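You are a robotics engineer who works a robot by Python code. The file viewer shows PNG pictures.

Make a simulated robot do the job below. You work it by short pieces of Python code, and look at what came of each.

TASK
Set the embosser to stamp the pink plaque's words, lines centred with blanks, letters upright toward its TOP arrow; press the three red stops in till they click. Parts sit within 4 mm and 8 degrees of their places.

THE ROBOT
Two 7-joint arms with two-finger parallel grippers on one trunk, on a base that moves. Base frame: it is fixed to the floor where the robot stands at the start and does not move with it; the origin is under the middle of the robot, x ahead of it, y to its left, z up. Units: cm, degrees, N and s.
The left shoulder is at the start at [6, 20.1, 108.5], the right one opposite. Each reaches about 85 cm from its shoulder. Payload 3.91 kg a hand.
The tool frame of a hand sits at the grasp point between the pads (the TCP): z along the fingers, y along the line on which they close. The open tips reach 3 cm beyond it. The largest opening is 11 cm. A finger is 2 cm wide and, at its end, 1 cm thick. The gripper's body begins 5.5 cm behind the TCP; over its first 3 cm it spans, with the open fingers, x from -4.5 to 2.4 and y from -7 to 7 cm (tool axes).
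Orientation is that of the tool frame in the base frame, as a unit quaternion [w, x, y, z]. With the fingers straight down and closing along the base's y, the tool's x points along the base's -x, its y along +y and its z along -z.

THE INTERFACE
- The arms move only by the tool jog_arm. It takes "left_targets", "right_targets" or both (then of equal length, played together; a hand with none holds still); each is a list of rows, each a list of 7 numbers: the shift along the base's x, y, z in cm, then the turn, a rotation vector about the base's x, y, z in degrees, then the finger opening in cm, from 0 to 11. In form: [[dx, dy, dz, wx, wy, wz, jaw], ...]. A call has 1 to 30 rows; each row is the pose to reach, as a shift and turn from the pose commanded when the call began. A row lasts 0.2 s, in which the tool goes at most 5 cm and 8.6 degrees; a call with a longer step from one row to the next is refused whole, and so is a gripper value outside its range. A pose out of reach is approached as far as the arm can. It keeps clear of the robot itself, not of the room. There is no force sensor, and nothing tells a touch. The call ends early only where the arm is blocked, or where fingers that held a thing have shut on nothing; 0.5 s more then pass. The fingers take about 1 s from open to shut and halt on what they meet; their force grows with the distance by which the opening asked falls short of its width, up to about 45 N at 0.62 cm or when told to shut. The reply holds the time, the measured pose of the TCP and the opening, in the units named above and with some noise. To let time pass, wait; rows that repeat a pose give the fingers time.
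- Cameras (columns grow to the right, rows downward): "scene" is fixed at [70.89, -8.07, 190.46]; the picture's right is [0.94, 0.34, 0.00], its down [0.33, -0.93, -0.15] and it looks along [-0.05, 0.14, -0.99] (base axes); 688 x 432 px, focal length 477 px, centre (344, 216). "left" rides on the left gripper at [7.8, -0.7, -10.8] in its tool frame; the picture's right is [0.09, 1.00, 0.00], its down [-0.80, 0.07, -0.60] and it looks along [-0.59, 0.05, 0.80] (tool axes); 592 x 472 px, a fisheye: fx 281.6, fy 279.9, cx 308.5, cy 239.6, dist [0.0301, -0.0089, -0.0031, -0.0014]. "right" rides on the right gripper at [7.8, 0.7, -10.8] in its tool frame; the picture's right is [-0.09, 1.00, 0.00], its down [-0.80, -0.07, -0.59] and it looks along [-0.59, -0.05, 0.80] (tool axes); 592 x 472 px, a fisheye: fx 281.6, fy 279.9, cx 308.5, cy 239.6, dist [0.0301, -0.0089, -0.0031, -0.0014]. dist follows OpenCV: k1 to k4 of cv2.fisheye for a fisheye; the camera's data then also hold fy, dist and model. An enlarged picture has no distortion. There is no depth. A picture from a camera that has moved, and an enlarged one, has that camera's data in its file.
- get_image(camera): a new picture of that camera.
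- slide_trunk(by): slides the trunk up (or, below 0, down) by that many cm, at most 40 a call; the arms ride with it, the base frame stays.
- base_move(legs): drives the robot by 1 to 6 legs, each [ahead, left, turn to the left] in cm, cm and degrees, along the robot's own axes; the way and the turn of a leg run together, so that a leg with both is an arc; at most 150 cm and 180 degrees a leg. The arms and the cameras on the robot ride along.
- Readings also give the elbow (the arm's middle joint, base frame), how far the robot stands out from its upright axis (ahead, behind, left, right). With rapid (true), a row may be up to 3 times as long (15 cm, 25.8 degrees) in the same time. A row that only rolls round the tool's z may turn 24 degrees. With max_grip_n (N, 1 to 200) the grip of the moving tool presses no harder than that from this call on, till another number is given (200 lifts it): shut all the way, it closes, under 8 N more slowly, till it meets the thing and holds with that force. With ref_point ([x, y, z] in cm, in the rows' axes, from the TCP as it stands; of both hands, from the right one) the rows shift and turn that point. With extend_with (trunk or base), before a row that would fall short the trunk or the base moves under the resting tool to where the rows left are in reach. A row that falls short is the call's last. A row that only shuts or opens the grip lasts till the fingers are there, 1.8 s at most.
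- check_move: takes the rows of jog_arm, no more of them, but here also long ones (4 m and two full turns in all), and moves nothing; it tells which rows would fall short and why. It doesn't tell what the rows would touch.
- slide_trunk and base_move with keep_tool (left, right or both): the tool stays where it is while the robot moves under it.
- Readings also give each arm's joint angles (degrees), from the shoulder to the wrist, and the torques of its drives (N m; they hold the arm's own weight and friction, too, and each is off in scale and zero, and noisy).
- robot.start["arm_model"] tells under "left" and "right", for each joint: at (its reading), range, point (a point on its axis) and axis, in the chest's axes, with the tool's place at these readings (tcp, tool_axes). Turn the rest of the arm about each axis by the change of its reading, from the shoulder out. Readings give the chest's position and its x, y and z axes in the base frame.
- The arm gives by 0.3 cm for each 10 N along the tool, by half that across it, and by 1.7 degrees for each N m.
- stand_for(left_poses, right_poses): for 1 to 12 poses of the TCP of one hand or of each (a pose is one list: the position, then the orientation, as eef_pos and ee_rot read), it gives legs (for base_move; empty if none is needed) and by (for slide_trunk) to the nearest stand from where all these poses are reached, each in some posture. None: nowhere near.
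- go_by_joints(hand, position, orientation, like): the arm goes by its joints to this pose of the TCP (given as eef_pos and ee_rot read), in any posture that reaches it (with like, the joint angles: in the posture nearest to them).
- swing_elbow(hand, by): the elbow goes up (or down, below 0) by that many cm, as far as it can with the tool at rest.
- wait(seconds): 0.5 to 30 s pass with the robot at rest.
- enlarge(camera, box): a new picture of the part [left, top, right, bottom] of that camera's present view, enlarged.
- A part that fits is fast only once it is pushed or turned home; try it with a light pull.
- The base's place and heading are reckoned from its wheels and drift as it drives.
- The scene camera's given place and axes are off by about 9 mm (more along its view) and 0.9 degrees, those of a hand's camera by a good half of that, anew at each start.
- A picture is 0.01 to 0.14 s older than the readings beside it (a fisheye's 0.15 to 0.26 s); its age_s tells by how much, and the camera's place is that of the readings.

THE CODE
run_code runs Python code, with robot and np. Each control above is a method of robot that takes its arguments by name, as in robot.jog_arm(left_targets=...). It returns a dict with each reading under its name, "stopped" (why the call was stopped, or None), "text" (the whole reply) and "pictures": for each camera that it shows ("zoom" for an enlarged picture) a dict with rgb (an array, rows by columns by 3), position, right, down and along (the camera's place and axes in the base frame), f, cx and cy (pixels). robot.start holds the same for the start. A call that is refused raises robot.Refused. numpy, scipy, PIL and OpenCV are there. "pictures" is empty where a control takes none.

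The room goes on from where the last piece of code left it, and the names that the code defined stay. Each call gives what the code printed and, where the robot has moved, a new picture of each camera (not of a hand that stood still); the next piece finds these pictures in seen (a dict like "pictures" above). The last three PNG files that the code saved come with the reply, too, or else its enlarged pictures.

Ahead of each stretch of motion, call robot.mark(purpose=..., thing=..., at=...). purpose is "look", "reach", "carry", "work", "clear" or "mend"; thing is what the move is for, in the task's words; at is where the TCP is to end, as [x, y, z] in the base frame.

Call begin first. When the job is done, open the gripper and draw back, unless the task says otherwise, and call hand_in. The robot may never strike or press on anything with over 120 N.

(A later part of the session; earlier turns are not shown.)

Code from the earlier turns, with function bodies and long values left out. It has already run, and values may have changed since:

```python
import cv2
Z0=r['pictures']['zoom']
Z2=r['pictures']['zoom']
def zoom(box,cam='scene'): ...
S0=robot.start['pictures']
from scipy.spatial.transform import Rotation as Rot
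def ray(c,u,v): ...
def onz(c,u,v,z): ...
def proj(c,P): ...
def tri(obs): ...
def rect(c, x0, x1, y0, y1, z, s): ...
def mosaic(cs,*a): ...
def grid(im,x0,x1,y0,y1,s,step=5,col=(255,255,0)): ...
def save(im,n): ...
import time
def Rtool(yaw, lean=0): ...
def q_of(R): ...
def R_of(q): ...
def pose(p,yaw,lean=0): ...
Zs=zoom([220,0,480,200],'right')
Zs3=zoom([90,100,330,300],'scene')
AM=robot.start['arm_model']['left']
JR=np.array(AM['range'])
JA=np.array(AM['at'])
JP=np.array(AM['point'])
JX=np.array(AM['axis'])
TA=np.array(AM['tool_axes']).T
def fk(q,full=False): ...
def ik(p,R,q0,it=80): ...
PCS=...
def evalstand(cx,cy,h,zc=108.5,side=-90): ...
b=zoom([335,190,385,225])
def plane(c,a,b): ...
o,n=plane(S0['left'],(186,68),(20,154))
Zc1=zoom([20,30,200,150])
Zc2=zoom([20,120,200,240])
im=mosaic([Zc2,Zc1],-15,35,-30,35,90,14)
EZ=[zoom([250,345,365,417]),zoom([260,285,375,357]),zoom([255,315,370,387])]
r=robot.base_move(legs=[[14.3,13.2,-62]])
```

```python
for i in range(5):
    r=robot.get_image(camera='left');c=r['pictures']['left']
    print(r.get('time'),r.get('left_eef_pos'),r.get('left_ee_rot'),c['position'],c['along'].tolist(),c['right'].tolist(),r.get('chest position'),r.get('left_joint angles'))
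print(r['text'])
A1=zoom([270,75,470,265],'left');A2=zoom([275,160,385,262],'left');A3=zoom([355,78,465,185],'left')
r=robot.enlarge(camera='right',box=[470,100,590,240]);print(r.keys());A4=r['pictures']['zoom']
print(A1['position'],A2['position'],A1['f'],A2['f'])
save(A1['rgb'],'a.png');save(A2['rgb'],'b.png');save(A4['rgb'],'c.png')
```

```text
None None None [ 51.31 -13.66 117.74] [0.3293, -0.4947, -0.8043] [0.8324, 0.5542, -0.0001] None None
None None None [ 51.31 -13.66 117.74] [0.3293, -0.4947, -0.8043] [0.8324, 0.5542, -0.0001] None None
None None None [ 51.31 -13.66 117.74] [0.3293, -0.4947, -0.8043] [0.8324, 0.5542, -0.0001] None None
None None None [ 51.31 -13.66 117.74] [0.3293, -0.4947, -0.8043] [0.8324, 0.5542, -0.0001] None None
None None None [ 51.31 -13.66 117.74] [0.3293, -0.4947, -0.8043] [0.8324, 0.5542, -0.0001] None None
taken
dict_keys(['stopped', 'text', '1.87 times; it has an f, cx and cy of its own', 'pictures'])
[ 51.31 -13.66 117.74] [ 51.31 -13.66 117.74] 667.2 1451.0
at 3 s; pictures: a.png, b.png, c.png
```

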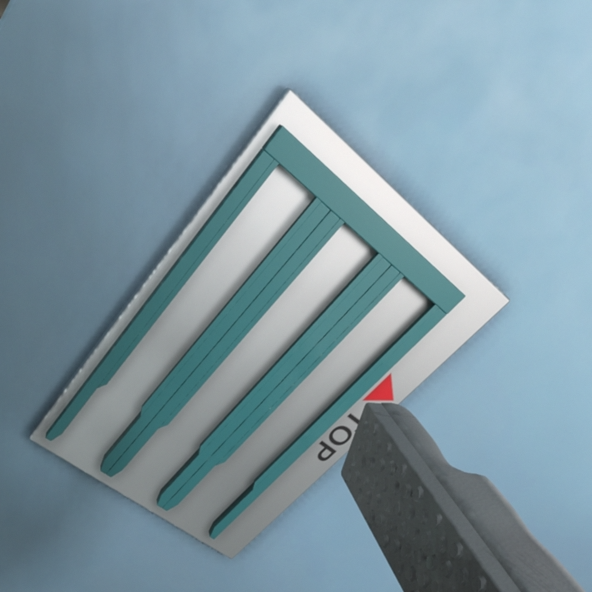

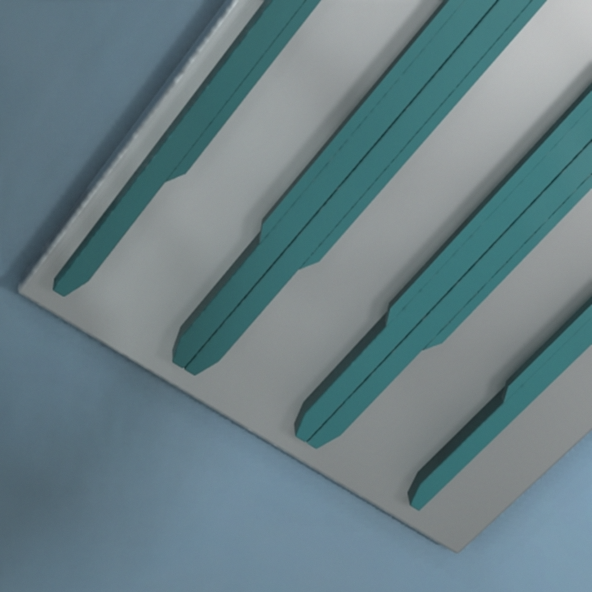

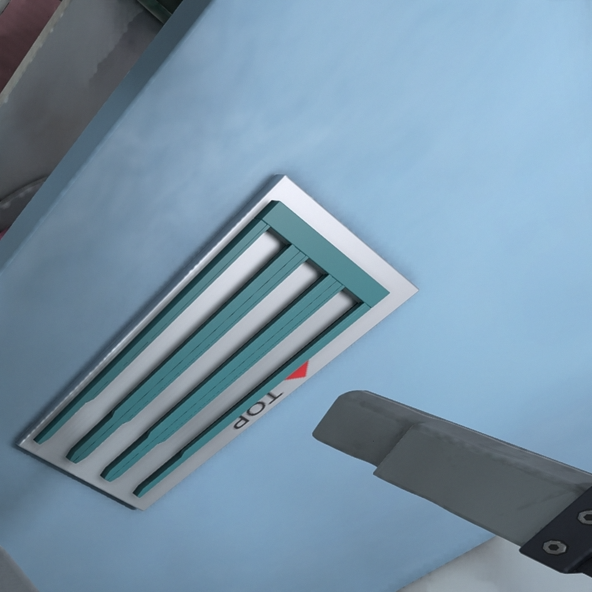

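```python
F11a=zoom([175,165,235,225],'left');F11b=zoom([395,183,455,243],'left')
print(F11a['f'],F11b['f'])
print(tri([(Z0,302,27),(A1,290,90),(A4,286,175)]),tri([(A1,290,90),(A4,286,175)]),tri([(A1,509,299),(A4,418,290)]),tri([(A1,234,558),(A4,140,511)]),tri([(A1,465,296),(A4,388,293)]))
save(F11a['rgb'],'a.png');save(F11b['rgb'],'b.png')
im=mosaic(EZ,58,78,-36,-10,83.3,45)
save(grid(im,58,78,-36,-10,45,2),'c.png')
```

```text
2208.5 2208.5
(array([ 60.29, -11.29,  82.  ]), [0.49, 0.52, 0.18]) (array([ 59.66, -11.3 ,  82.84]), [0.16, 0.16]) (array([ 75.8 , -11.84,  82.79]), [0.21, 0.21]) (array([ 76.09, -34.12,  81.72]), [0.11, 0.11]) (array([ 73.41, -13.02,  83.29]), [0.19, 0.19])
at 3 s; pictures: a.png, b.png, c.png
```

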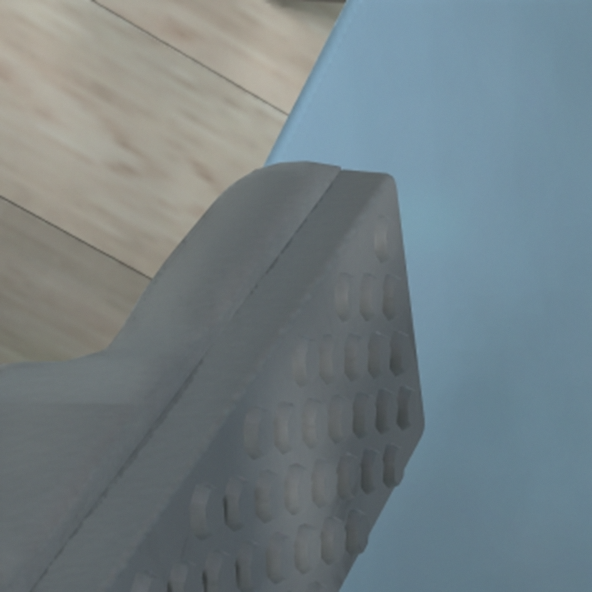

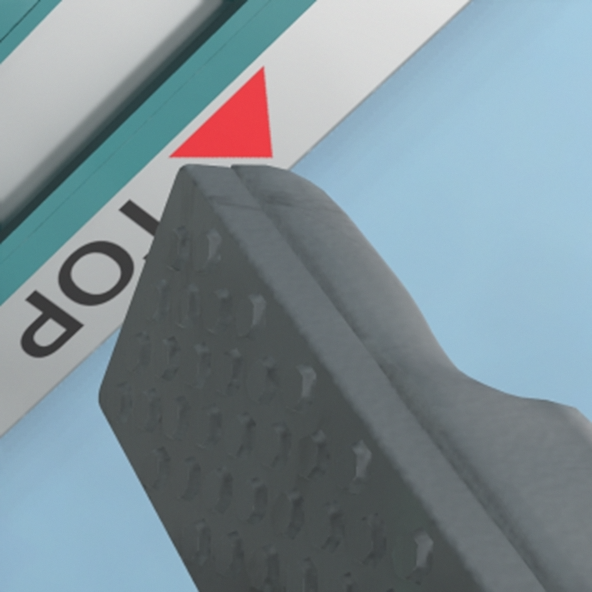

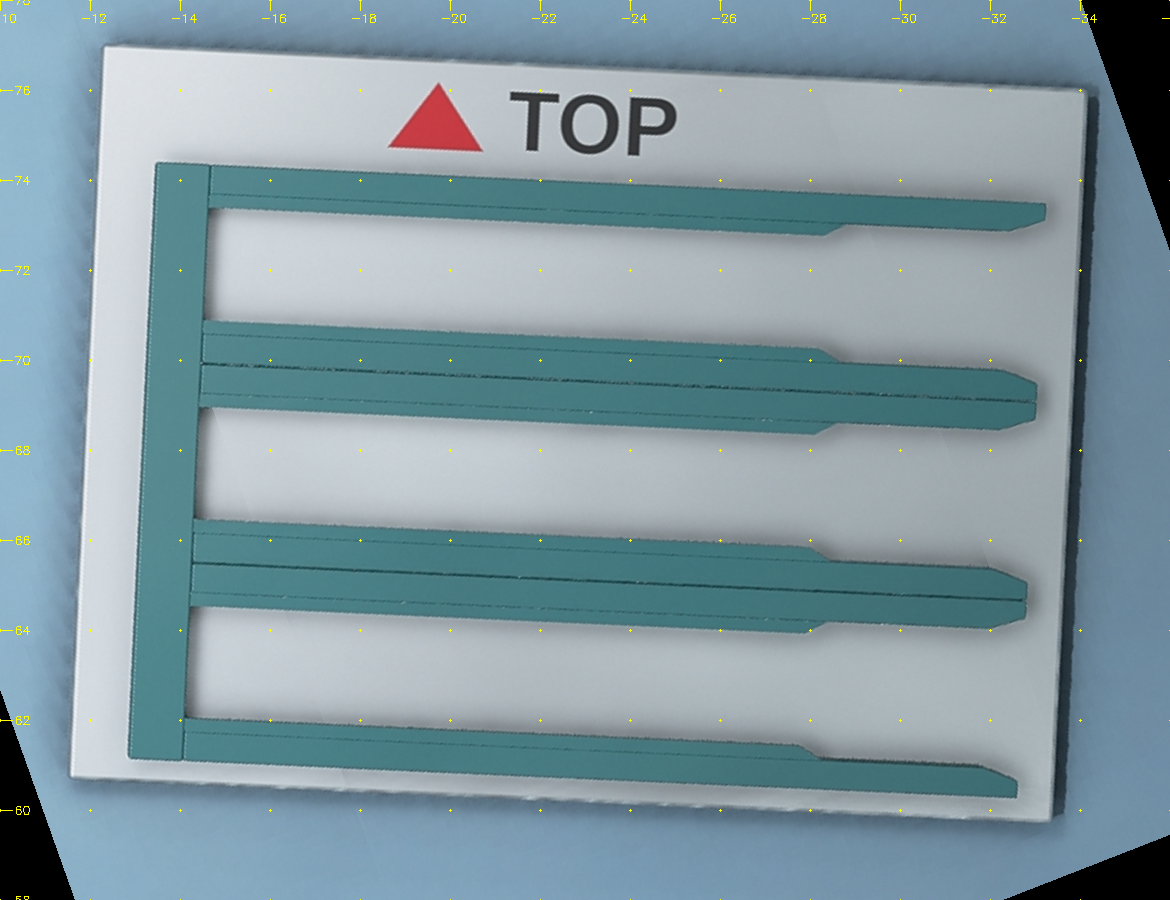

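```python
np.set_printoptions(precision=3,suppress=True,linewidth=150)
def camR(c):
    M=np.stack([c['right'],c['down'],c['along']],1);U,_,V=np.linalg.svd(M);return U@V
Rs=[];ts=[]
for p,q,c in [([38.94,21.49,107.04],[-0.001,0,1,-0.001],S0['left']),([55.65,-20.1,107.12],[-0.001,0.51,0.86,0.001],A1)]:
    R=R_of(q).as_matrix();ts.append(R.T@(c['position']-p));Rs.append(R.T@camR(c));print(ts[-1],Rs[-1].T.ravel())
TC0=np.mean(ts,0);RC0=Rot.from_matrix(Rs).mean().as_matrix()
def intool(c,T=None,R=None):
    T=TC0 if T is None else T;R=RC0 if R is None else R
    d=dict(c);d['position']=T;d['right'],d['down'],d['along']=R.T;return d
def ony(c,u,v,y):
    o,d=ray(c,u,v);return o+d*(y-o[1])/d[1]
print(ony(intool(F11a),395,174,-5.5),ony(intool(F11a),425,428,-5.5),ony(intool(F11b),183,164,5.5),ony(intool(F11b),98,400,5.5))
print(ony(intool(F11a),340,590,-5.5),ony(intool(F11b),198,590,5.5))
```

```text
[  7.791  -0.761 -10.673] [ 0.089  0.996 -0.002 -0.801  0.07  -0.595 -0.593  0.054  0.804]
[  7.762  -0.712 -10.599] [ 0.087  0.996  0.001 -0.8    0.07  -0.596 -0.594  0.051  0.803]
[ 1.027 -5.5    3.732] [-0.969 -5.5    3.678] [1.655 5.5   2.297] [-0.184  5.5    2.301]
[-0.986 -5.5    1.563] [-0.178  5.5    0.144]
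at 3 s; pictures: none, as the robot has not moved
```

```python
from scipy.interpolate import CubicSpline
from scipy.optimize import least_squares
ST=dict(p=np.array([55.62,-20.1,107.05]),yaw=118.7,lean=0.,jaw=11.)
LOG=[]
def rows_to(states):
    R0=Rtool(ST['yaw'],ST['lean']);rows=[]
    for s in states:
        w=(Rtool(s[3],s[4])*R0.inv()).as_rotvec(degrees=True)
        rows.append([float(v) for v in np.r_[np.array(s[:3])-ST['p'],w,s[5]]])
    return rows
def cur(): return np.r_[ST['p'],ST['yaw'],ST['lean'],ST['jaw']]
def send(states,verbose=True,**kw):
    global LAST
    states=np.array(states,float)
    r=robot.jog_arm(left_targets=rows_to(states),**kw);s=states[-1]
    ST.update(p=s[:3].copy(),yaw=s[3],lean=s[4],jaw=s[5]);LAST=r
    dp=np.array(r['left_eef_pos'])-ST['p'];dw=(R_of(r['left_ee_rot'])*Rtool(s[3],s[4]).inv()).as_rotvec(degrees=True)
    LOG.append(dict(s=s.copy(),dp=dp,dw=dw,q=r['left_joint angles'],tq=r['left_joint torques'],gap=r['left_finger_gap'],chest=r['chest position']))
    if verbose: print('t',r['time'],'n',len(states),'cmd',s.round(2),'dp',dp.round(2),'dw',dw.round(2),'gap',r['left_finger_gap'],'\n   q',r['left_joint angles'],'tq',r['left_joint torques'],'chest',r['chest position'][2])
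    if r['stopped']: print(r['text']);raise RuntimeError('stopped: '+str(r['stopped']))
    return r
def path(wps,v=4.2,w=8.0,blend=3.,nmin=2):
    # rounded polyline through 6-vectors (x,y,z,yaw,lean,jaw), eased in time
    P=[cur()]+[np.array(x,float) for x in wps]
    def dist(a,b): return max(np.linalg.norm(a[:3]-b[:3])/v,np.hypot(a[3]-b[3],a[4]-b[4])/w,1e-6)
    pts=[P[0]]
    for i in range(1,len(P)-1):
        fa=min(0.5,blend/max(1e-6,np.linalg.norm(P[i][:3]-P[i-1][:3])));fb=min(0.5,blend/max(1e-6,np.linalg.norm(P[i][:3]-P[i+1][:3])))
        a=P[i]+(P[i-1]-P[i])*fa;b=P[i]+(P[i+1]-P[i])*fb
        for t in np.linspace(0,1,12): pts.append((1-t)**2*a+2*t*(1-t)*P[i]+t*t*b)
    pts.append(P[-1]);pts=np.array(pts)
    s=np.r_[0,np.cumsum([dist(a,b) for a,b in zip(pts[:-1],pts[1:])])]
    n=nmin
    while True:
        k=np.arange(n)+0.5;sp=np.minimum(1,np.minimum(k,n-k)/2.5)
        if sp.sum()>=s[-1]: break
        n+=1
    u=np.cumsum(sp)/sp.sum()*s[-1]
    return np.stack([np.interp(u,s,pts[:,j]) for j in range(6)],1)
def go(*wps,v=4.2,w=8.0,blend=3.,nmin=2,**kw):
    S=path(wps,v,w,blend,nmin)
    for i in range(0,len(S),30): r=send(S[i:i+30],**kw)
    return r
def chk(*wps,**kw):
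    S=path(wps,**kw)
    if len(S)>30: S=S[np.linspace(0,len(S)-1,30).round().astype(int)]
    print(len(S),robot.check_move(left_targets=rows_to(S))['text'])
VIEWS={}
def hz(box,name=None):
    c=zoom(box,'left');c['st']=cur();return c
for c in (A1,A2,A3,F11a,F11b): c['st']=cur()
tgt=[63,-1,100,100,0,4.5]
chk(tgt,[66.4,11,90,91,0,4.5])
robot.mark(purpose='reach',thing='letter S',at=[66.4,11,86.4])
r=go(tgt);print(r['pictures'].keys())
```

```text
12 every row is in reach
t 6.2 n 8 cmd [ 63.   -1.  100.  100.    0.    4.5] dp [0.04 0.08 0.13] dw [0.   0.   0.07] gap 4.44 
   q [10.6, -6.7, -19.0, 127.9, -25.4, 50.9, -33.4] tq [-1.98, -4.08, 2.42, -4.79, -0.04, 0.05, 0.07] chest 108.59
dict_keys([])
at 6 s; pictures: scene, left
```

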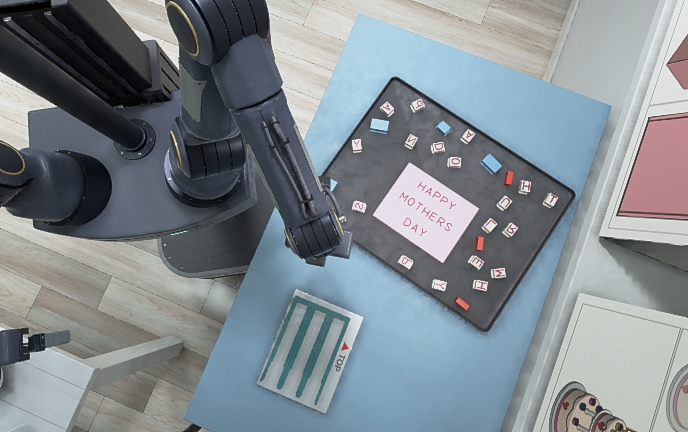

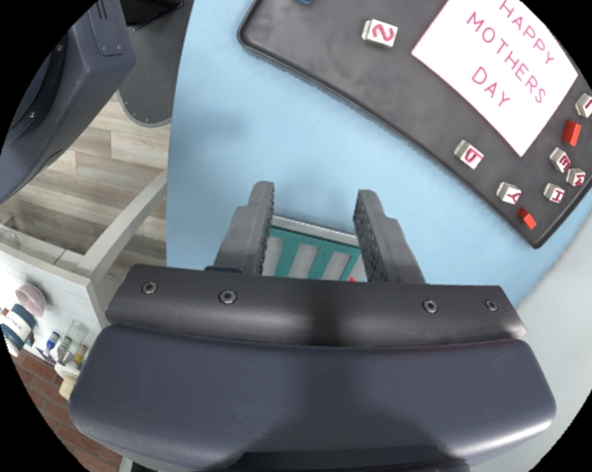

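```python
B0=dict(seen['left']);B0['st']=cur()
B1=hz([245,170,385,290]);B2=hz([335,0,435,90]);B3=hz([450,125,550,225]);B4=hz([235,170,295,230]);B5=hz([335,178,395,238])
r=go([66.2,9,93,91.5,0,4.5])
C0=hz([280,50,420,190])
save(np.hstack([B1['rgb'],B2['rgb']]),'a.png');save(np.hstack([B4['rgb'],B5['rgb']]),'b.png');save(np.hstack([B3['rgb'],C0['rgb']]),'c.png')
```

```text
t 7.6 n 6 cmd [66.2  9.  93.  91.5  0.   4.5] dp [-0.05  0.13 -0.09] dw [-0.16 -0.16  0.2 ] gap 4.44 
   q [23.6, 2.6, -37.3, 129.3, -15.3, 31.9, -75.8] tq [-2.0, -5.98, 1.04, -3.31, -0.03, -0.09, 0.06] chest 108.59
at 8 s; pictures: scene, left, a.png, b.png, c.png
```

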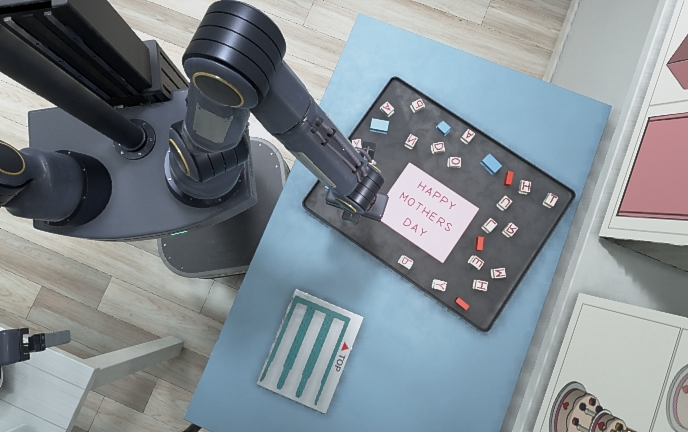

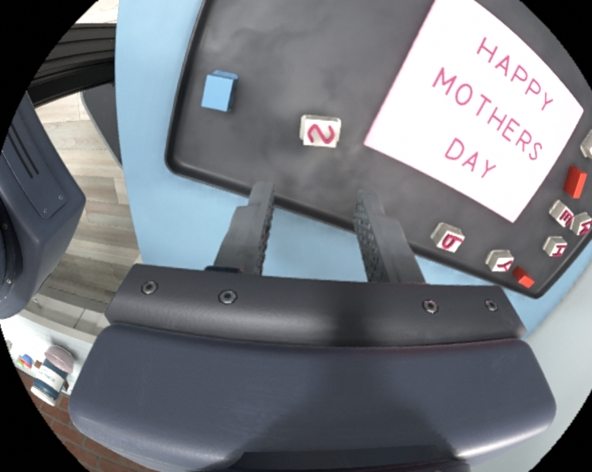

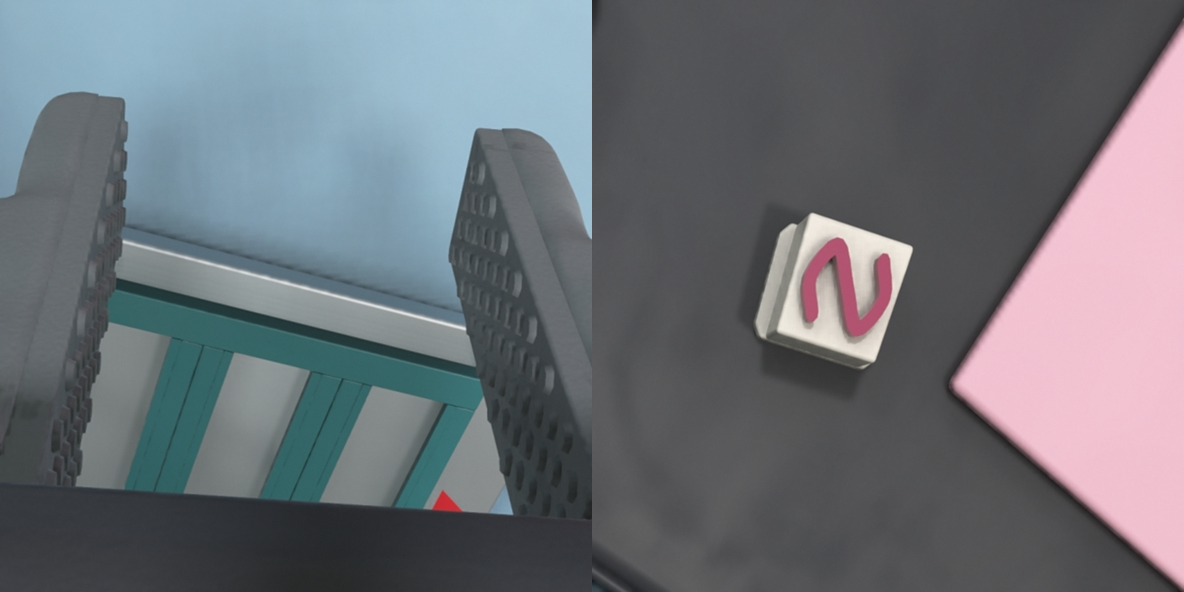

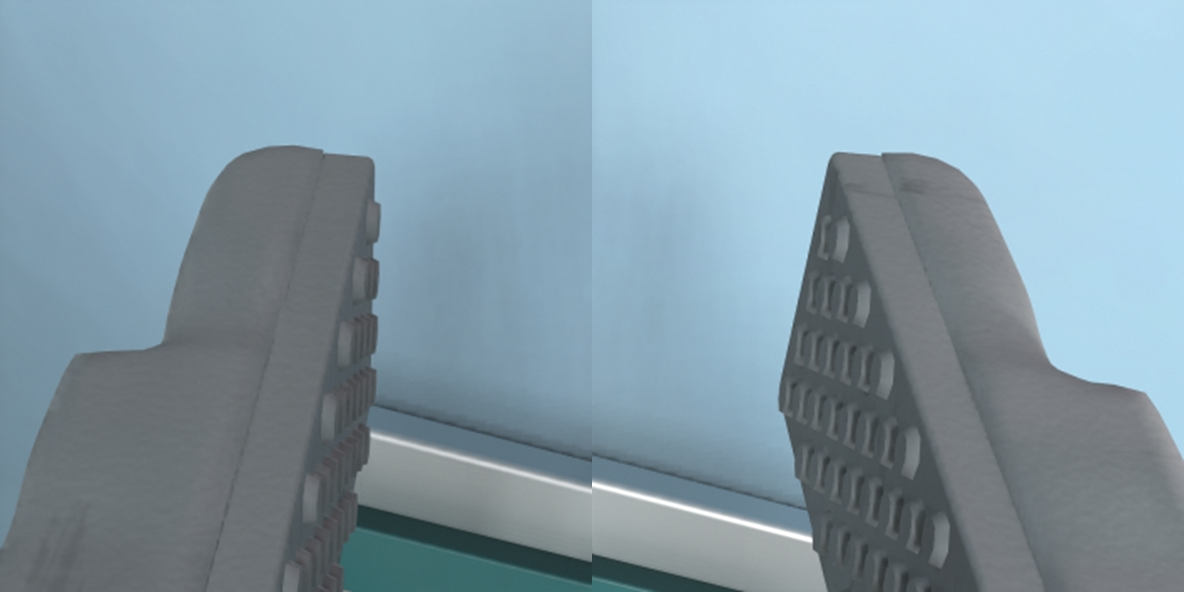

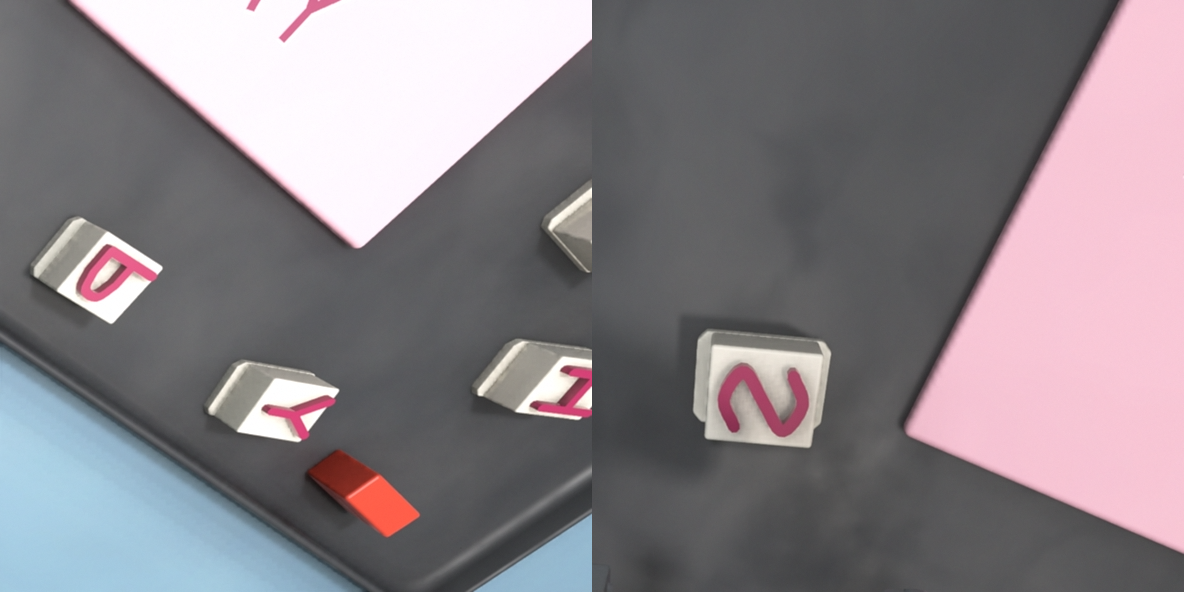

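```python
CF=dict(seen['left']);CF['st']=cur()
C1=hz([280,92,360,172]);C2=hz([180,52,260,132]);C3=hz([490,205,560,295]);C4=hz([555,160,592,205]);C5=hz([425,210,475,260])
save(np.hstack([C1['rgb'],C2['rgb']]),'a.png');save(np.hstack([C3['rgb'],C4['rgb']]),'b.png')
s1=zoom([445,290,480,315]);s2=zoom([465,232,500,257]);s3=zoom([492,165,527,190])
save(np.vstack([s1['rgb'],s2['rgb'],s3['rgb']]),'c.png')
```

```text
at 8 s; pictures: a.png, b.png, c.png
```

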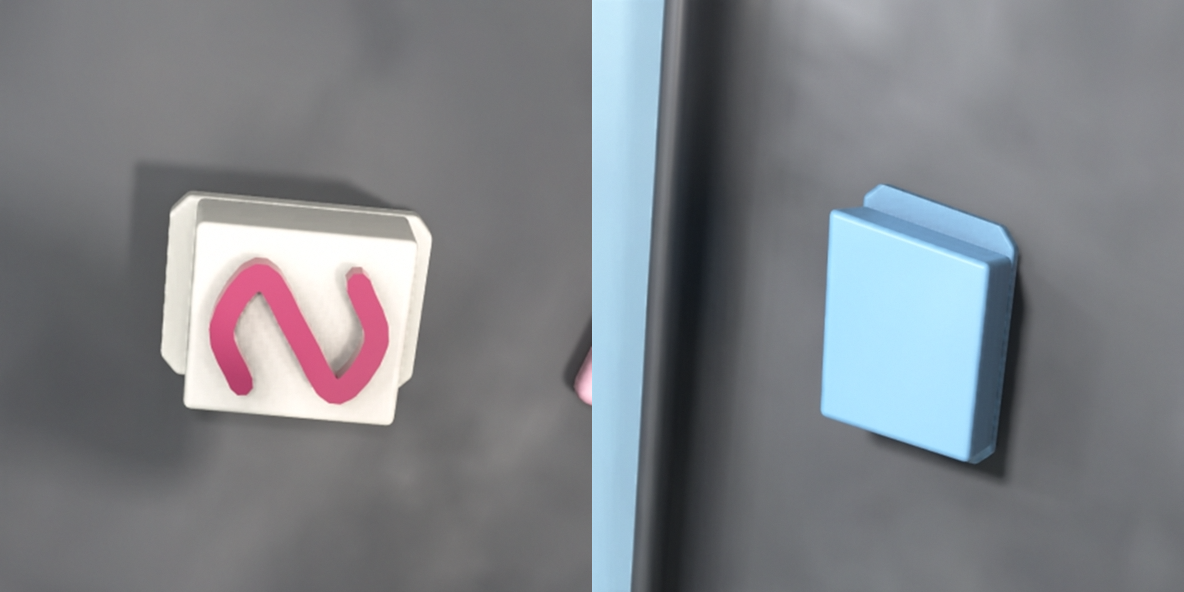

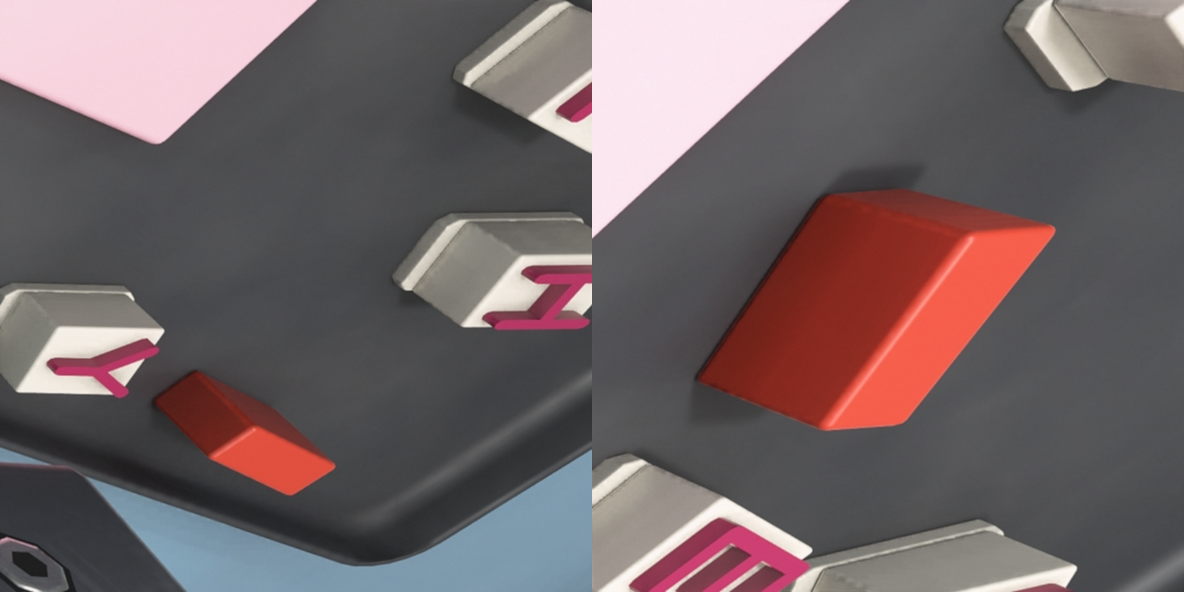

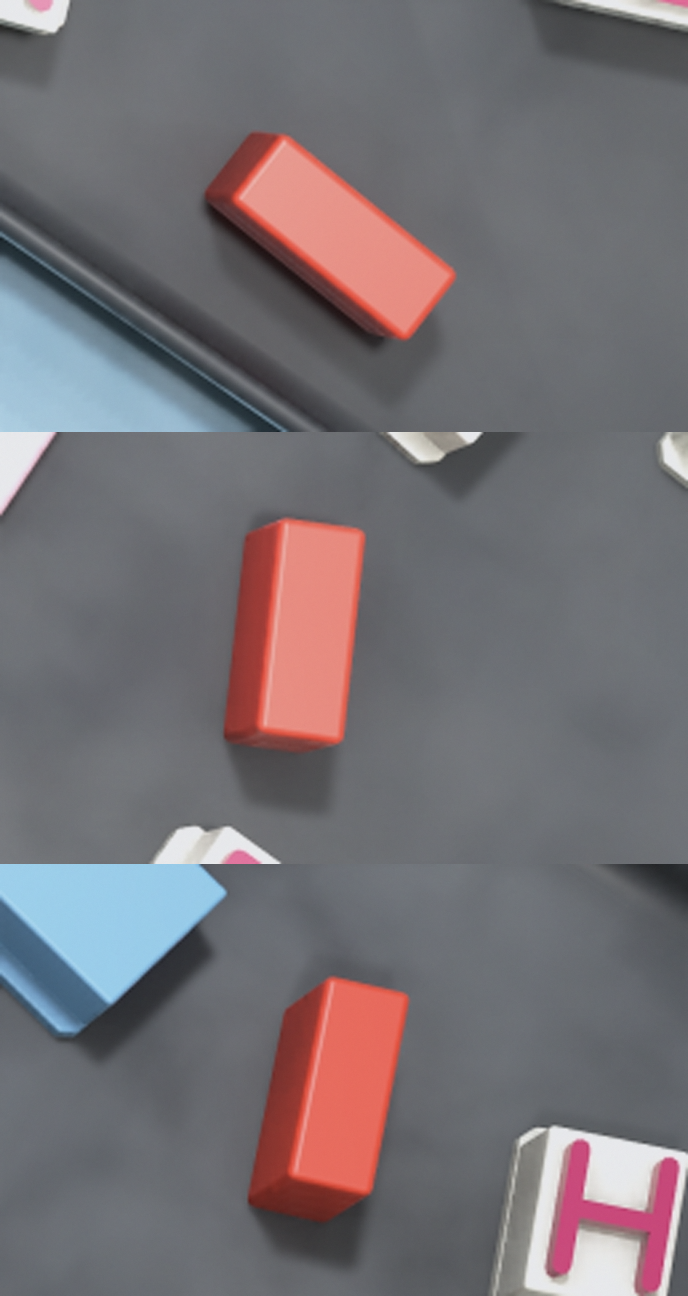

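```python
def rv(w): return cv2.Rodrigues(np.radians(np.array(w,float)))[0]
def setcam(c,p,R):
    d=dict(c);d['position']=np.array(p,float);d['right'],d['down'],d['along']=R.T;return d
def toolpose(st,d=None):
    R=Rtool(st[3],st[4]).as_matrix();p=np.array(st[:3],float)
    if d is not None: p=p+d[:3];R=rv(d[3:6])@R
    return p,R
def hcam(c,he,d=None):
    p,R=toolpose(c['st'],d);return setcam(c,p+R@(TC0+he[:3]),R@rv(he[3:6])@RC0)
def tcam(c,he): return setcam(c,TC0+he[:3],rv(he[3:6])@RC0)
def scam(c,se): return setcam(c,c['position']+se[:3],rv(se[3:6])@camR(c))
class Par:
    def __init__(s): s.v={};s.m={};s.sd={}
    def add(s,n,v,sd):
        v=np.atleast_1d(np.array(v,float));s.v[n]=v.copy();s.m[n]=v.copy();s.sd[n]=np.broadcast_to(np.array(sd,float),v.shape).copy()
    def solve(s,fun,names=None,loss='soft_l1',nfev=30):
        names=names or list(s.v);sz=np.cumsum([0]+[len(s.v[n]) for n in names])
        def un(x):
            d=dict(s.v)
            for i,n in enumerate(names): d[n]=x[sz[i]:sz[i+1]]
            return d
        m=np.concatenate([s.m[n] for n in names]);sd=np.concatenate([s.sd[n] for n in names])
        def f(x):
            r=fun(un(x))
            if loss=='soft_l1': r=np.sign(r)*np.sqrt(2*(np.sqrt(1+r*r)-1))
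            elif loss=='cauchy': r=np.sign(r)*np.sqrt(np.log1p(r*r))
            return np.r_[r,(x-m)/sd]
        o=least_squares(f,np.concatenate([s.v[n] for n in names]),x_scale='jac',max_nfev=nfev,diff_step=None)
        s.v=un(o.x);C=np.linalg.inv(o.jac.T@o.jac);s.err=un(np.sqrt(np.diag(C)));return fun(s.v)
Sb=b
PT={'S1':[(Sb,'s',290,131),(B2,'B',218,212),(C1,'C',197,222)],'S2':[(Sb,'s',415,168),(B2,'B',321,247),(C1,'C',417,240)],'S3':[(Sb,'s',383,268),(B2,'B',283,364),(C1,'C',393,426)],'S4':[(Sb,'s',257,232),(B2,'B',184,331),(C1,'C',183,407)],
'pq1':[(Sb,'s',504,305),(B2,'B',356,386),(C0,'C',312,431)],'pq2':[(Z2,'s',204,279),(B3,'B',359,248),(C3,'C',160,145)],
'e1':[(EZ[1],'s',286,128),(A1,'A',316,197),(B1,'B',172,338)],'e2':[(EZ[1],'s',333,148),(A1,'A',343,221),(B1,'B',233,352)],'e3':[(EZ[1],'s',396,175),(A1,'A',380,253),(B1,'B',312,371)],'e4':[(EZ[1],'s',444,195),(A1,'A',405,276),(B1,'B',369,385)],
'tri':[(EZ[1],'s',506,338),(A1,'A',391,373),(B1,'B',443,489)],'pFR':[(EZ[0],'s',454,411),(A2,'A',458,552)],'pNR':[(EZ[0],'s',38,232),(A2,'A',19,289)],
'st3':[(s1,'s',457,273),(B3,'B',420,515),(C3,'C',336,466)],'st3b':[(s1,'s',406,341),(B3,'B',388,538),(C3,'C',290,496)]}
FP=[(F11a,11,1,-1,396,174),(F11a,11,-1,-1,425,428),(F11b,11,1,1,183,164),(F11b,11,-1,1,98,400),(B4,4.44,1,-1,374,157),(B5,4.44,1,1,240,152)]
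FL=[(B4,(322,152),(218,560)),(B5,(290,156),(445,575)),(F11a,(340,168),(35,585)),(F11b,(231,166),(545,590)),(F11a,(425,428),(340,590)),(F11b,(98,400),(198,590))]
G=Par();G.add('he',np.zeros(6),[.4]*3+[.7]*3);G.add('se',np.zeros(6),[1.5]*3+[1.5]*3);G.add('fg',[.96,3,.03],[.05,.08,.06])
for s_ in 'ABC': G.add('d'+s_,np.zeros(6),[.05]*3+[.12]*3)
for n,o in PT.items(): G.add(n,tri([(c,u,v) for c,_,u,v in o])[0],50)
def cam_of(c,k,P): return scam(c,P['se']) if k=='s' else hcam(c,P['he'],P['d'+k])
def res_f(P):
    r=[];a,h,dl=P['fg']
    for c,g,sx,sy,u,v in FP: r+=list((proj(tcam(c,P['he']),[sx*a,sy*(g/2+dl),h])[0]-(u,v))/2.5)
    for c,p,q in FL: r.append(plane(tcam(c,P['he']),p,q)[1][2]/0.005)
    return np.array(r)
def res_p(P):
    r=[]
    for n,o in PT.items():
        for c,k,u,v in o: r+=list((proj(cam_of(c,k,P),P[n])[0]-(u,v))/1.3)
    return np.r_[r,res_f(P)]
r=G.solve(res_p);print(r.round(1))
for n in G.v: print(n,G.v[n],G.err[n])
```

```text
[ 0.1 -1.2 -0.2  0.6  0.1  0.   0.9  0.4 -0.1 -0.5 -0.4  0.1  0.4  1.9  0.2 -2.  -0.4  0.1 -0.5 -0.5 -0.4  0.1  0.6  0.  -0.2  3.7  1.3 -1.1 -0.8
 -0.1 -0.5  0.3  0.3  0.2 -0.1 -0.2 -1.1  0.3  0.6  0.1  0.3 -0.2 -0.8  0.1  0.5  0.4  0.2 -0.3 -0.3 -0.6 -1.   0.   0.9  0.2 -0.5 -0.4 -1.4 -0.3
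  1.9  0.3  0.1 -0.1 -0.3 -0.3  0.2  0.2  0.3 -0.3 -0.3  0.2 -0.1  0.1  0.1 -0.   0.1 -0.2 -1.1  0.5  0.3 -0.   0.3 -0.3 -1.8  0.1  0.1  0.3 -0.6
 -0.1  0.2  0.2 -0.  -0.  -0.2 -0.4  0.4  0.2  0.1  0.  -1.7  0.4 -0.1 -0.6 -0.7  0.3]
he [-0.391 -0.357 -0.081 -0.099  0.163 -0.305] [0.057 0.047 0.101 0.14  0.198 0.106]
se [-1.002  1.955 -0.165 -0.926  0.1    0.687] [1.003 0.743 0.295 0.385 0.534 0.137]
fg [0.969 3.004 0.078] [0.009 0.078 0.02 ]
dA [-0.023 -0.039 -0.014 -0.104  0.082 -0.076] [0.045 0.048 0.048 0.116 0.102 0.112]
dB [ 0.069  0.093 -0.002  0.198 -0.041 -0.005] [0.037 0.042 0.045 0.106 0.095 0.089]
dC [-0.044 -0.056  0.016 -0.099 -0.031  0.065] [0.04  0.046 0.046 0.115 0.102 0.098]
S1 [65.237 11.923 82.912] [0.049 0.065 0.18 ]
S2 [67.675 12.036 82.943] [0.052 0.065 0.174]
S3 [67.762 10.02  83.064] [0.051 0.067 0.167]
S4 [65.31   9.911 82.947] [0.048 0.066 0.168]
pq1 [70.09  10.296 81.734] [0.06  0.071 0.182]
pq2 [88.612  5.454 82.245] [0.135 0.089 0.181]
e1 [ 63.429 -14.097  83.108] [0.072 0.102 0.166]
e2 [ 65.324 -14.162  83.058] [0.073 0.102 0.165]
e3 [ 67.865 -14.231  83.087] [0.076 0.105 0.168]
e4 [ 69.773 -14.307  83.061] [0.081 0.106 0.169]
tri [ 73.75  -18.406  82.451] [0.089 0.114 0.173]
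pFR [ 75.225 -34.019  82.542] [0.123 0.156 0.222]
pNR [ 58.824 -33.496  82.532] [0.104 0.172 0.267]
st3 [96.778 -1.65  83.885] [0.132 0.102 0.176]
st3b [96.41  -2.76  83.901] [0.13  0.103 0.176]
at 8 s; pictures: none, as the robot has not moved
```

```python
def meas_d(c):
    p,R=toolpose(c['st']);Rt=camR(c)@RC0.T
    return np.r_[c['position']-Rt@TC0-p,np.degrees(cv2.Rodrigues(Rt@R.T)[0].ravel())]
for c in (A1,B0,B1,C0,CF,C1): print(meas_d(c))
for s_,c in zip('ABC',(A1,B1,C1)): G.m['d'+s_]=meas_d(c);G.sd['d'+s_][:]=[.3]*3+[.5]*3
def res_p2(P):
    z=lambda n:P[n][2]
    return np.r_[res_p(P),np.array([z('pq1')-z('pq2'),z('S1')-z('S3'),z('S2')-z('S4'),z('pFR')-z('pNR'),z('pFR')-z('tri'),z('e1')-z('e4')])/0.03]
r=G.solve(res_p2);print(r.round(1))
for n in G.v: print(n,G.v[n],G.err[n])
```

```text
[ 0.045 -0.021  0.04   0.069  0.086 -0.084]
[ 0.004  0.05   0.19  -0.071  0.081  0.097]
[ 0.004  0.05   0.19  -0.071  0.081  0.097]
[-0.091  0.088  0.119  0.042 -0.07   0.267]
[-0.091  0.088  0.119  0.042 -0.07   0.267]
[-0.091  0.088  0.119  0.042 -0.07   0.267]
[ 0.7 -1.4 -0.1  0.6 -0.2  0.1 -0.3  0.1 -0.2 -0.3  0.3  0.  -0.   1.  -0.  -0.9  0.  -0.   0.6 -1.4 -0.5  1.1 -0.1  0.  -1.4  1.9  1.9 -1.1  0.1
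 -0.  -0.9  0.5 -0.1  0.5  0.1 -0.5 -0.3  0.4  0.6 -0.  -0.1 -0.2 -0.1  0.2  0.6  0.4 -0.3 -0.3  0.2 -0.4 -0.7 -0.   0.2  0.2 -0.3 -0.3 -0.9 -0.3
  1.   0.3  0.2  0.2  0.3 -0.2 -0.3 -0.  -0.1  0.   0.1  0.   0.2 -0.1 -0.2  0.  -0.   0.   0.2  0.1 -0.1 -0.1  0.3 -0.2 -0.5 -0.1 -0.1  0.4 -0.6
 -0.1  0.2  0.2 -0.   0.  -0.2 -0.3  0.5  0.2  0.1  0.1 -1.6  0.3 -0.  -0.6 -0.6  0.2 -0.1 -0.1 -0.  -0.  -0.   0. ]
he [-0.386 -0.36  -0.074 -0.107  0.134 -0.318] [0.057 0.046 0.101 0.135 0.201 0.11 ]
se [-0.003  1.274  0.578 -0.534  0.645  0.881] [1.128 0.965 0.902 0.504 0.605 0.292]
fg [0.969 3.005 0.077] [0.009 0.078 0.02 ]
dA [-0.03  -0.065 -0.003 -0.122  0.331 -0.064] [0.221 0.248 0.225 0.386 0.34  0.317]
dB [ 0.058  0.236  0.112  0.409  0.02  -0.126] [0.185 0.199 0.193 0.378 0.312 0.287]
dC [-0.069 -0.105  0.216  0.093  0.153  0.446] [0.199 0.232 0.226 0.409 0.318 0.286]
S1 [65.148 11.999 83.624] [0.209 0.216 0.393]
S2 [67.549 12.116 83.579] [0.218 0.218 0.393]
S3 [67.654 10.123 83.627] [0.215 0.21  0.392]
S4 [65.23  10.015 83.579] [0.206 0.209 0.393]
pq1 [69.949 10.421 82.347] [0.228 0.215 0.405]
pq2 [88.591  5.594 82.352] [0.39  0.24  0.406]
e1 [ 63.395 -14.134  82.861] [0.202 0.281 0.403]
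e2 [ 65.304 -14.193  82.824] [0.208 0.283 0.408]
e3 [ 67.86  -14.256  82.87 ] [0.219 0.285 0.407]
e4 [ 69.77  -14.325  82.86 ] [0.23  0.286 0.403]
tri [ 73.786 -18.444  82.235] [0.262 0.323 0.422]
pFR [ 75.302 -34.175  82.235] [0.309 0.476 0.423]
pNR [ 58.783 -33.711  82.235] [0.244 0.464 0.424]
st3 [96.86  -1.501 83.911] [0.46  0.265 0.403]
st3b [96.492 -2.614 83.933] [0.456 0.267 0.403]
at 8 s; pictures: none, as the robot has not moved
```

```python
from scipy.ndimage import map_coordinates,gaussian_filter
def prism(poly,z0,z1): return (np.array(poly,float),z0,z1)   # ccw convex polygon
def rectp(a,b): return [(a,-b),(a,b),(-a,b),(-a,-b)]
def piece_parts(sh,kind):
    W,L,H,FW,ch,ft=sh
    if kind=='stop': return [prism(rectp(W/2,L/2),ft,H)]
    if kind=='b2': L=L+2.0
    a,b=FW/2,L/2
    return [prism(rectp(W/2,L/2),ft,H),prism([(a,-b+ch),(a,b-ch),(a-ch,b),(-a+ch,b),(-a,b-ch),(-a,-b+ch),(-a+ch,-b),(a-ch,-b)],0,ft)]
def emb_parts(sh):
    P,a,b,L1,L2,L3,L4,c,bar,hw,hl=sh;out=[prism([(1.5*P,0),(1.5*P,bar),(-1.5*P,bar),(-1.5*P,0)],0,hw)]
    for k in (-1,0,1):
        for s in (1,-1):
            w=[(P/2,-L4),(P/2,0),(a,0),(a,-L3),(c,-L4)];l=[(a,-L2),(a,0),(b,0),(b,-L1)]
            for poly,z0 in((w,0),(l,hl)):
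                q=[(k*P+s*x,y) for x,y in poly];out.append(prism(q if s>0 else q[::-1],z0,hw))
    return out
def verts(parts): return np.vstack([np.r_[np.c_[p,np.full(len(p),z0)],np.c_[p,np.full(len(p),z1)]] for p,z0,z1 in parts])
def halfs(pr):
    p,z0,z1=pr;e=np.roll(p,-1,0)-p;n=np.c_[e[:,1],-e[:,0]];n/=np.linalg.norm(n,axis=1)[:,None]
    return np.r_[np.c_[n,np.zeros(len(p))],[[0,0,1],[0,0,-1]]],np.r_[(n*p).sum(1),z1,-z0]
def hit(parts,o,D):
    # nearest hit parameter along rays o+t*D
    best=np.full(len(D),np.inf)
    for pr in parts:
        N,d=halfs(pr);den=D@N.T;num=d-N@o
        with np.errstate(divide='ignore',invalid='ignore'): t=num/den
        t0=np.where(den<0,t,-np.inf).max(1);t1=np.where(den>0,t,np.inf).min(1)
        best=np.where((t0<t1)&(t0>0),np.minimum(best,t0),best)
    return best
def finger_parts(g):
    o=[]
    for s in(1,-1):
        for th,z0,z1 in((1.15,1.0,3.1),(1.7,-6,1.5)):
            y0,y1=sorted((s*(g/2-0.08),s*(g/2+th)));o.append(prism([(1.1,y0),(1.1,y1),(-1.1,y1),(-1.1,y0)],z0,z1))
    o.append(prism([(2.5,-8),(2.5,8),(-5,8),(-5,-8)],-8,-5.45));return o
def dirs(c,uv): return ((uv[:,:1]-c['cx'])/c['f'])*c['right']+((uv[:,1:]-c['cy'])/c['f'])*c['down']+c['along']
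def samples(c,parts,p,R,inner=(),occ=(),step=7):
    V=verts(parts);o=R.T@(c['position']-p);I=[];k=0
    for ip,(poly,_,_) in enumerate(parts):
        n=len(poly)
        for i in range(n):
            j=(i+1)%n;I+=[(k+i,k+j,0),(k+n+i,k+n+j,ip in inner),(k+i,k+n+i,0)]
        k+=2*n
    W=V@R.T+p;uv=proj(c,W);S=[]
    for i,j,inn in I:
        m=min(150,int(np.linalg.norm(uv[i]-uv[j])/step));Lc=np.linalg.norm(V[i]-V[j]);e=min(0.3,0.1/Lc)
        if m>=2: S+=[(i,j,t,inn) for t in np.linspace(e,1-e,m)]
    S=np.array(S);i=S[:,0].astype(int);j=S[:,1].astype(int);t=S[:,2:3]
    X=V[i]*(1-t)+V[j]*t;u=proj(c,X@R.T+p);e=uv[j]-uv[i];e/=np.linalg.norm(e,axis=1)[:,None];n=np.c_[e[:,1],-e[:,0]]
    h,w=c['rgb'].shape[:2];ok=(u[:,0]>6)&(u[:,0]<w-7)&(u[:,1]>6)&(u[:,1]<h-7)&(hit(parts,o,X-o)>1-1e-4)
    hp=np.isfinite(hit(parts,o,dirs(c,u+1.5*n)@R));hm=np.isfinite(hit(parts,o,dirs(c,u-1.5*n)@R))
    sil=hp!=hm;n[hp&~hm]*=-1;ok&=sil|(S[:,3]>0)
    for op,pp,RR in occ:
        oo=RR.T@(c['position']-pp);dep=(X@R.T+p-c['position'])@c['along']
        for s in(-4,4): ok&=~(hit(op,oo,dirs(c,u+s*n)@RR)<dep+0.5)
    return dict(i=i[ok],j=j[ok],t=t[ok],u=u[ok],n=n[ok],sil=sil[ok])
def feat(c,kind):
    key='_f'+kind
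    if key not in c:
        im=c['rgb'].astype(float);R_,G_,B_=im[...,0],im[...,1],im[...,2]
        if kind=='teal': f=R_[...,None]
        else: f=im
        c[key]=np.stack([gaussian_filter(f[...,k],0.8) for k in range(f.shape[2])],-1)
    return c[key]
def find(c0,S,kind,rng,thr=3.0):
    F=feat(c0,kind);s=np.arange(-rng,rng+.01,.25);n=S['n'];e=np.c_[-n[:,1],n[:,0]]
    Q=S['u'][:,None,None]+s[None,:,None,None]*n[:,None,None]+np.array([-2,0,2.])[None,None,:,None]*e[:,None,None]
    pr=np.stack([map_coordinates(F[...,k],[Q[...,1],Q[...,0]],order=1,mode='nearest').mean(2) for k in range(F.shape[2])],-1)
    g=gaussian_filter(np.gradient(pr,.25,axis=1),(0,2,0),mode='nearest')
    g=g[...,0] if kind=='teal' else np.sqrt((g**2).mean(-1))
    k=(g*np.exp(-.5*(s/(1.2*rng))**2)).argmax(1);ar=np.arange(len(k))
    for _ in range(4): k=np.clip(k+np.sign(g[ar,np.minimum(k+1,len(s)-1)]-g[ar,np.maximum(k-1,0)]).astype(int)*(np.maximum(g[ar,np.minimum(k+1,len(s)-1)],g[ar,np.maximum(k-1,0)])>g[ar,k]),0,len(s)-1)
    ok=(g[ar,k]>thr)&(k>0)&(k<len(s)-1);obs=S['u']+s[k][:,None]*n
    def col(q): return np.stack([map_coordinates(c0['rgb'][...,k].astype(float),[q[:,1],q[:,0]],order=1,mode='nearest') for k in range(3)],1)
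    ci,co=col(obs-2.5*n),col(obs+3*n)
    if kind=='teal': ok&=(ci[:,1]>1.2*ci[:,0])&(co[:,1]<1.25*co[:,0])
    if kind=='L': ok&=(ci[:,0]<1.25*ci[:,1])&(co[:,0]<1.25*co[:,1])
    o={k_:v[ok] for k_,v in S.items()};o['obs']=obs[ok];return o
def eres(c,O,V,p,R):
    X=V[O['i']]*(1-O['t'])+V[O['j']]*O['t'];return ((proj(c,X@R.T+p)-O['obs'])*O['n']).sum(1)
def P6(v): return np.array(v[:3]),(rv([v[4],v[5],0]) if len(v)>4 else np.eye(3))@rv([0,0,v[3]])
def draw(c,items,im=None):
    im=np.ascontiguousarray(c['rgb'].copy()) if im is None else im
    for O,V,p,R in items:
        X=V[O['i']]*(1-O['t'])+V[O['j']]*O['t']
        for q,o in zip(proj(c,X@R.T+p),O['obs']):
            cv2.circle(im,(int(round(o[0]*16)),int(round(o[1]*16))),16,(0,0,255),-1,cv2.LINE_AA,4);cv2.circle(im,(int(round(q[0]*16)),int(round(q[1]*16))),14,(255,160,0),-1,cv2.LINE_AA,4)
    return im
G.add('psh',[2.4,1.99,1.6,3.0,.2,.3],[.01,.05,.3,.1,.05,.1])
G.add('esh',[4.4,1.55,1.26,13.55,14.05,17.75,18.55,1.85,1.2,.63,.4],[.05,.1,.1,.3,.3,.3,.3,.1,.1,.2,.2])
G.add('emb',[66.58,-14.22,82.23,-1.7],[2,2,2,3]);G.add('pS',[66.39,11.06,82.0,2.7],[2,2,2,5])
pb=onz(cam_of(C2,'C',G.v),311,337,83.6);print(pb);G.add('pb',[pb[0],pb[1],82.0,83],[2,2,2,8])
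EV=[(c,'s','emb','teal') for c in EZ]+[(A1,'A','emb','teal'),(A2,'A','emb','teal'),(A3,'A','emb','teal'),(B1,'B','emb','teal'),(Sb,'s','pS','L'),(B2,'B','pS','L'),(C1,'C','pS','L'),(C2,'C','pb','b1')]
def parts_of(P,kind): return emb_parts(P['esh']) if kind=='teal' else piece_parts(P['ssh' if kind=='stop' else 'psh'],kind)
def gather(P,rng):
    OB=[]
    for c,k,on,kind in EV:
        occ=[] if k=='s' else [(finger_parts(c['st'][5]),)+toolpose(c['st'],P['d'+k])]
        OB.append(find(c,samples(cam_of(c,k,P),parts_of(P,kind),*P6(P[on]),inner=() if kind=='teal' else (0,),occ=occ,step=12 if kind=='teal' else 7),kind,rng))
    return OB
def res_e(P):
    VV={kd:verts(parts_of(P,kd)) for kd in set(e[3] for e in EV)}
    return [eres(cam_of(c,k,P),O,VV[kind],*P6(P[on])) for (c,k,on,kind),O in zip(EV,OB)]
for n in ['S1','S2','S3','S4','e1','e2','e3','e4','pFR','pNR','tri']: PT.pop(n,None);G.v.pop(n,None)
def res_all(P): return np.r_[np.concatenate(res_e(P))/1.0,res_p(P)*0.7,(P['pq1'][2]-P['pq2'][2])/.03,(P['pS'][2]-P['pb'][2])/.01]
t0=time.time()
for rng in (8,4,2.5):
    OB=gather(G.v,rng);G.solve(res_all,nfev=8);print([(len(r),round(float(np.median(np.abs(r))),2)) for r in res_e(G.v)],time.time()-t0)
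for n in G.v: print(n,G.v[n],G.err[n])
ims=[draw(cam_of(c,k,G.v),[(O,verts(parts_of(G.v,kind)))+P6(G.v[on])]) for (c,k,on,kind),O in zip(EV,OB)]
save(np.vstack([np.hstack([ims[4],ims[6]]),np.hstack([ims[9],ims[10]])]),'a.png')
```

```text
[58.644 13.468 83.6  ]
[(272, 0.21), (358, 0.18), (414, 0.18), (267, 0.16), (265, 0.16), (182, 0.14), (98, 0.19), (129, 0.21), (98, 0.21), (202, 0.28), (165, 0.26)] 2.439342498779297
[(285, 0.22), (357, 0.23), (429, 0.22), (254, 0.23), (272, 0.19), (192, 0.19), (95, 0.22), (129, 0.21), (100, 0.23), (202, 0.3), (173, 0.18)] 4.893076658248901
[(283, 0.23), (355, 0.24), (426, 0.24), (248, 0.23), (269, 0.21), (198, 0.19), (94, 0.23), (130, 0.24), (100, 0.24), (201, 0.27), (174, 0.21)] 7.21470046043396
he [-0.411 -0.355 -0.075 -0.093  0.216 -0.31 ] [0.065 0.055 0.112 0.16  0.204 0.145]
se [-0.447  1.435 -0.015 -0.563  0.422  0.916] [0.351 0.339 0.356 0.154 0.162 0.292]
fg [0.967 3.004 0.073] [0.013 0.078 0.027]
dA [-0.091 -0.018 -0.029  0.205 -0.043 -0.118] [0.194 0.186 0.18  0.202 0.209 0.267]
dB [ 0.124  0.251  0.117  0.227  0.163 -0.044] [0.172 0.176 0.172 0.255 0.186 0.267]
dC [-0.049 -0.173  0.251  0.273  0.292  0.523] [0.184 0.18  0.177 0.221 0.173 0.269]
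pq1 [69.936 10.4   82.356] [0.194 0.185 0.246]
pq2 [88.52   5.615 82.357] [0.229 0.226 0.246]
st3 [96.705 -1.406 83.915] [0.223 0.25  0.235]
st3b [96.34  -2.513 83.934] [0.222 0.249 0.235]
psh [2.398 1.987 1.544 3.02  0.2   0.272] [0.008 0.007 0.014 0.011 0.004 0.017]
esh [ 4.438  1.534  1.252 13.554 14.05  17.82  18.653  1.816  1.233  0.543  0.283] [0.017 0.006 0.005 0.3   0.3   0.075 0.215 0.071 0.007 0.011 0.013]
emb [ 66.59  -14.068  82.535  -1.7  ] [0.182 0.187 0.232 0.292]
pS [66.386 11.039 82.108  2.483] [0.191 0.18  0.229 0.3  ]
pb [58.608 13.364 82.085 80.249] [0.194 0.181 0.23  0.311]
at 8 s; pictures: a.png
```

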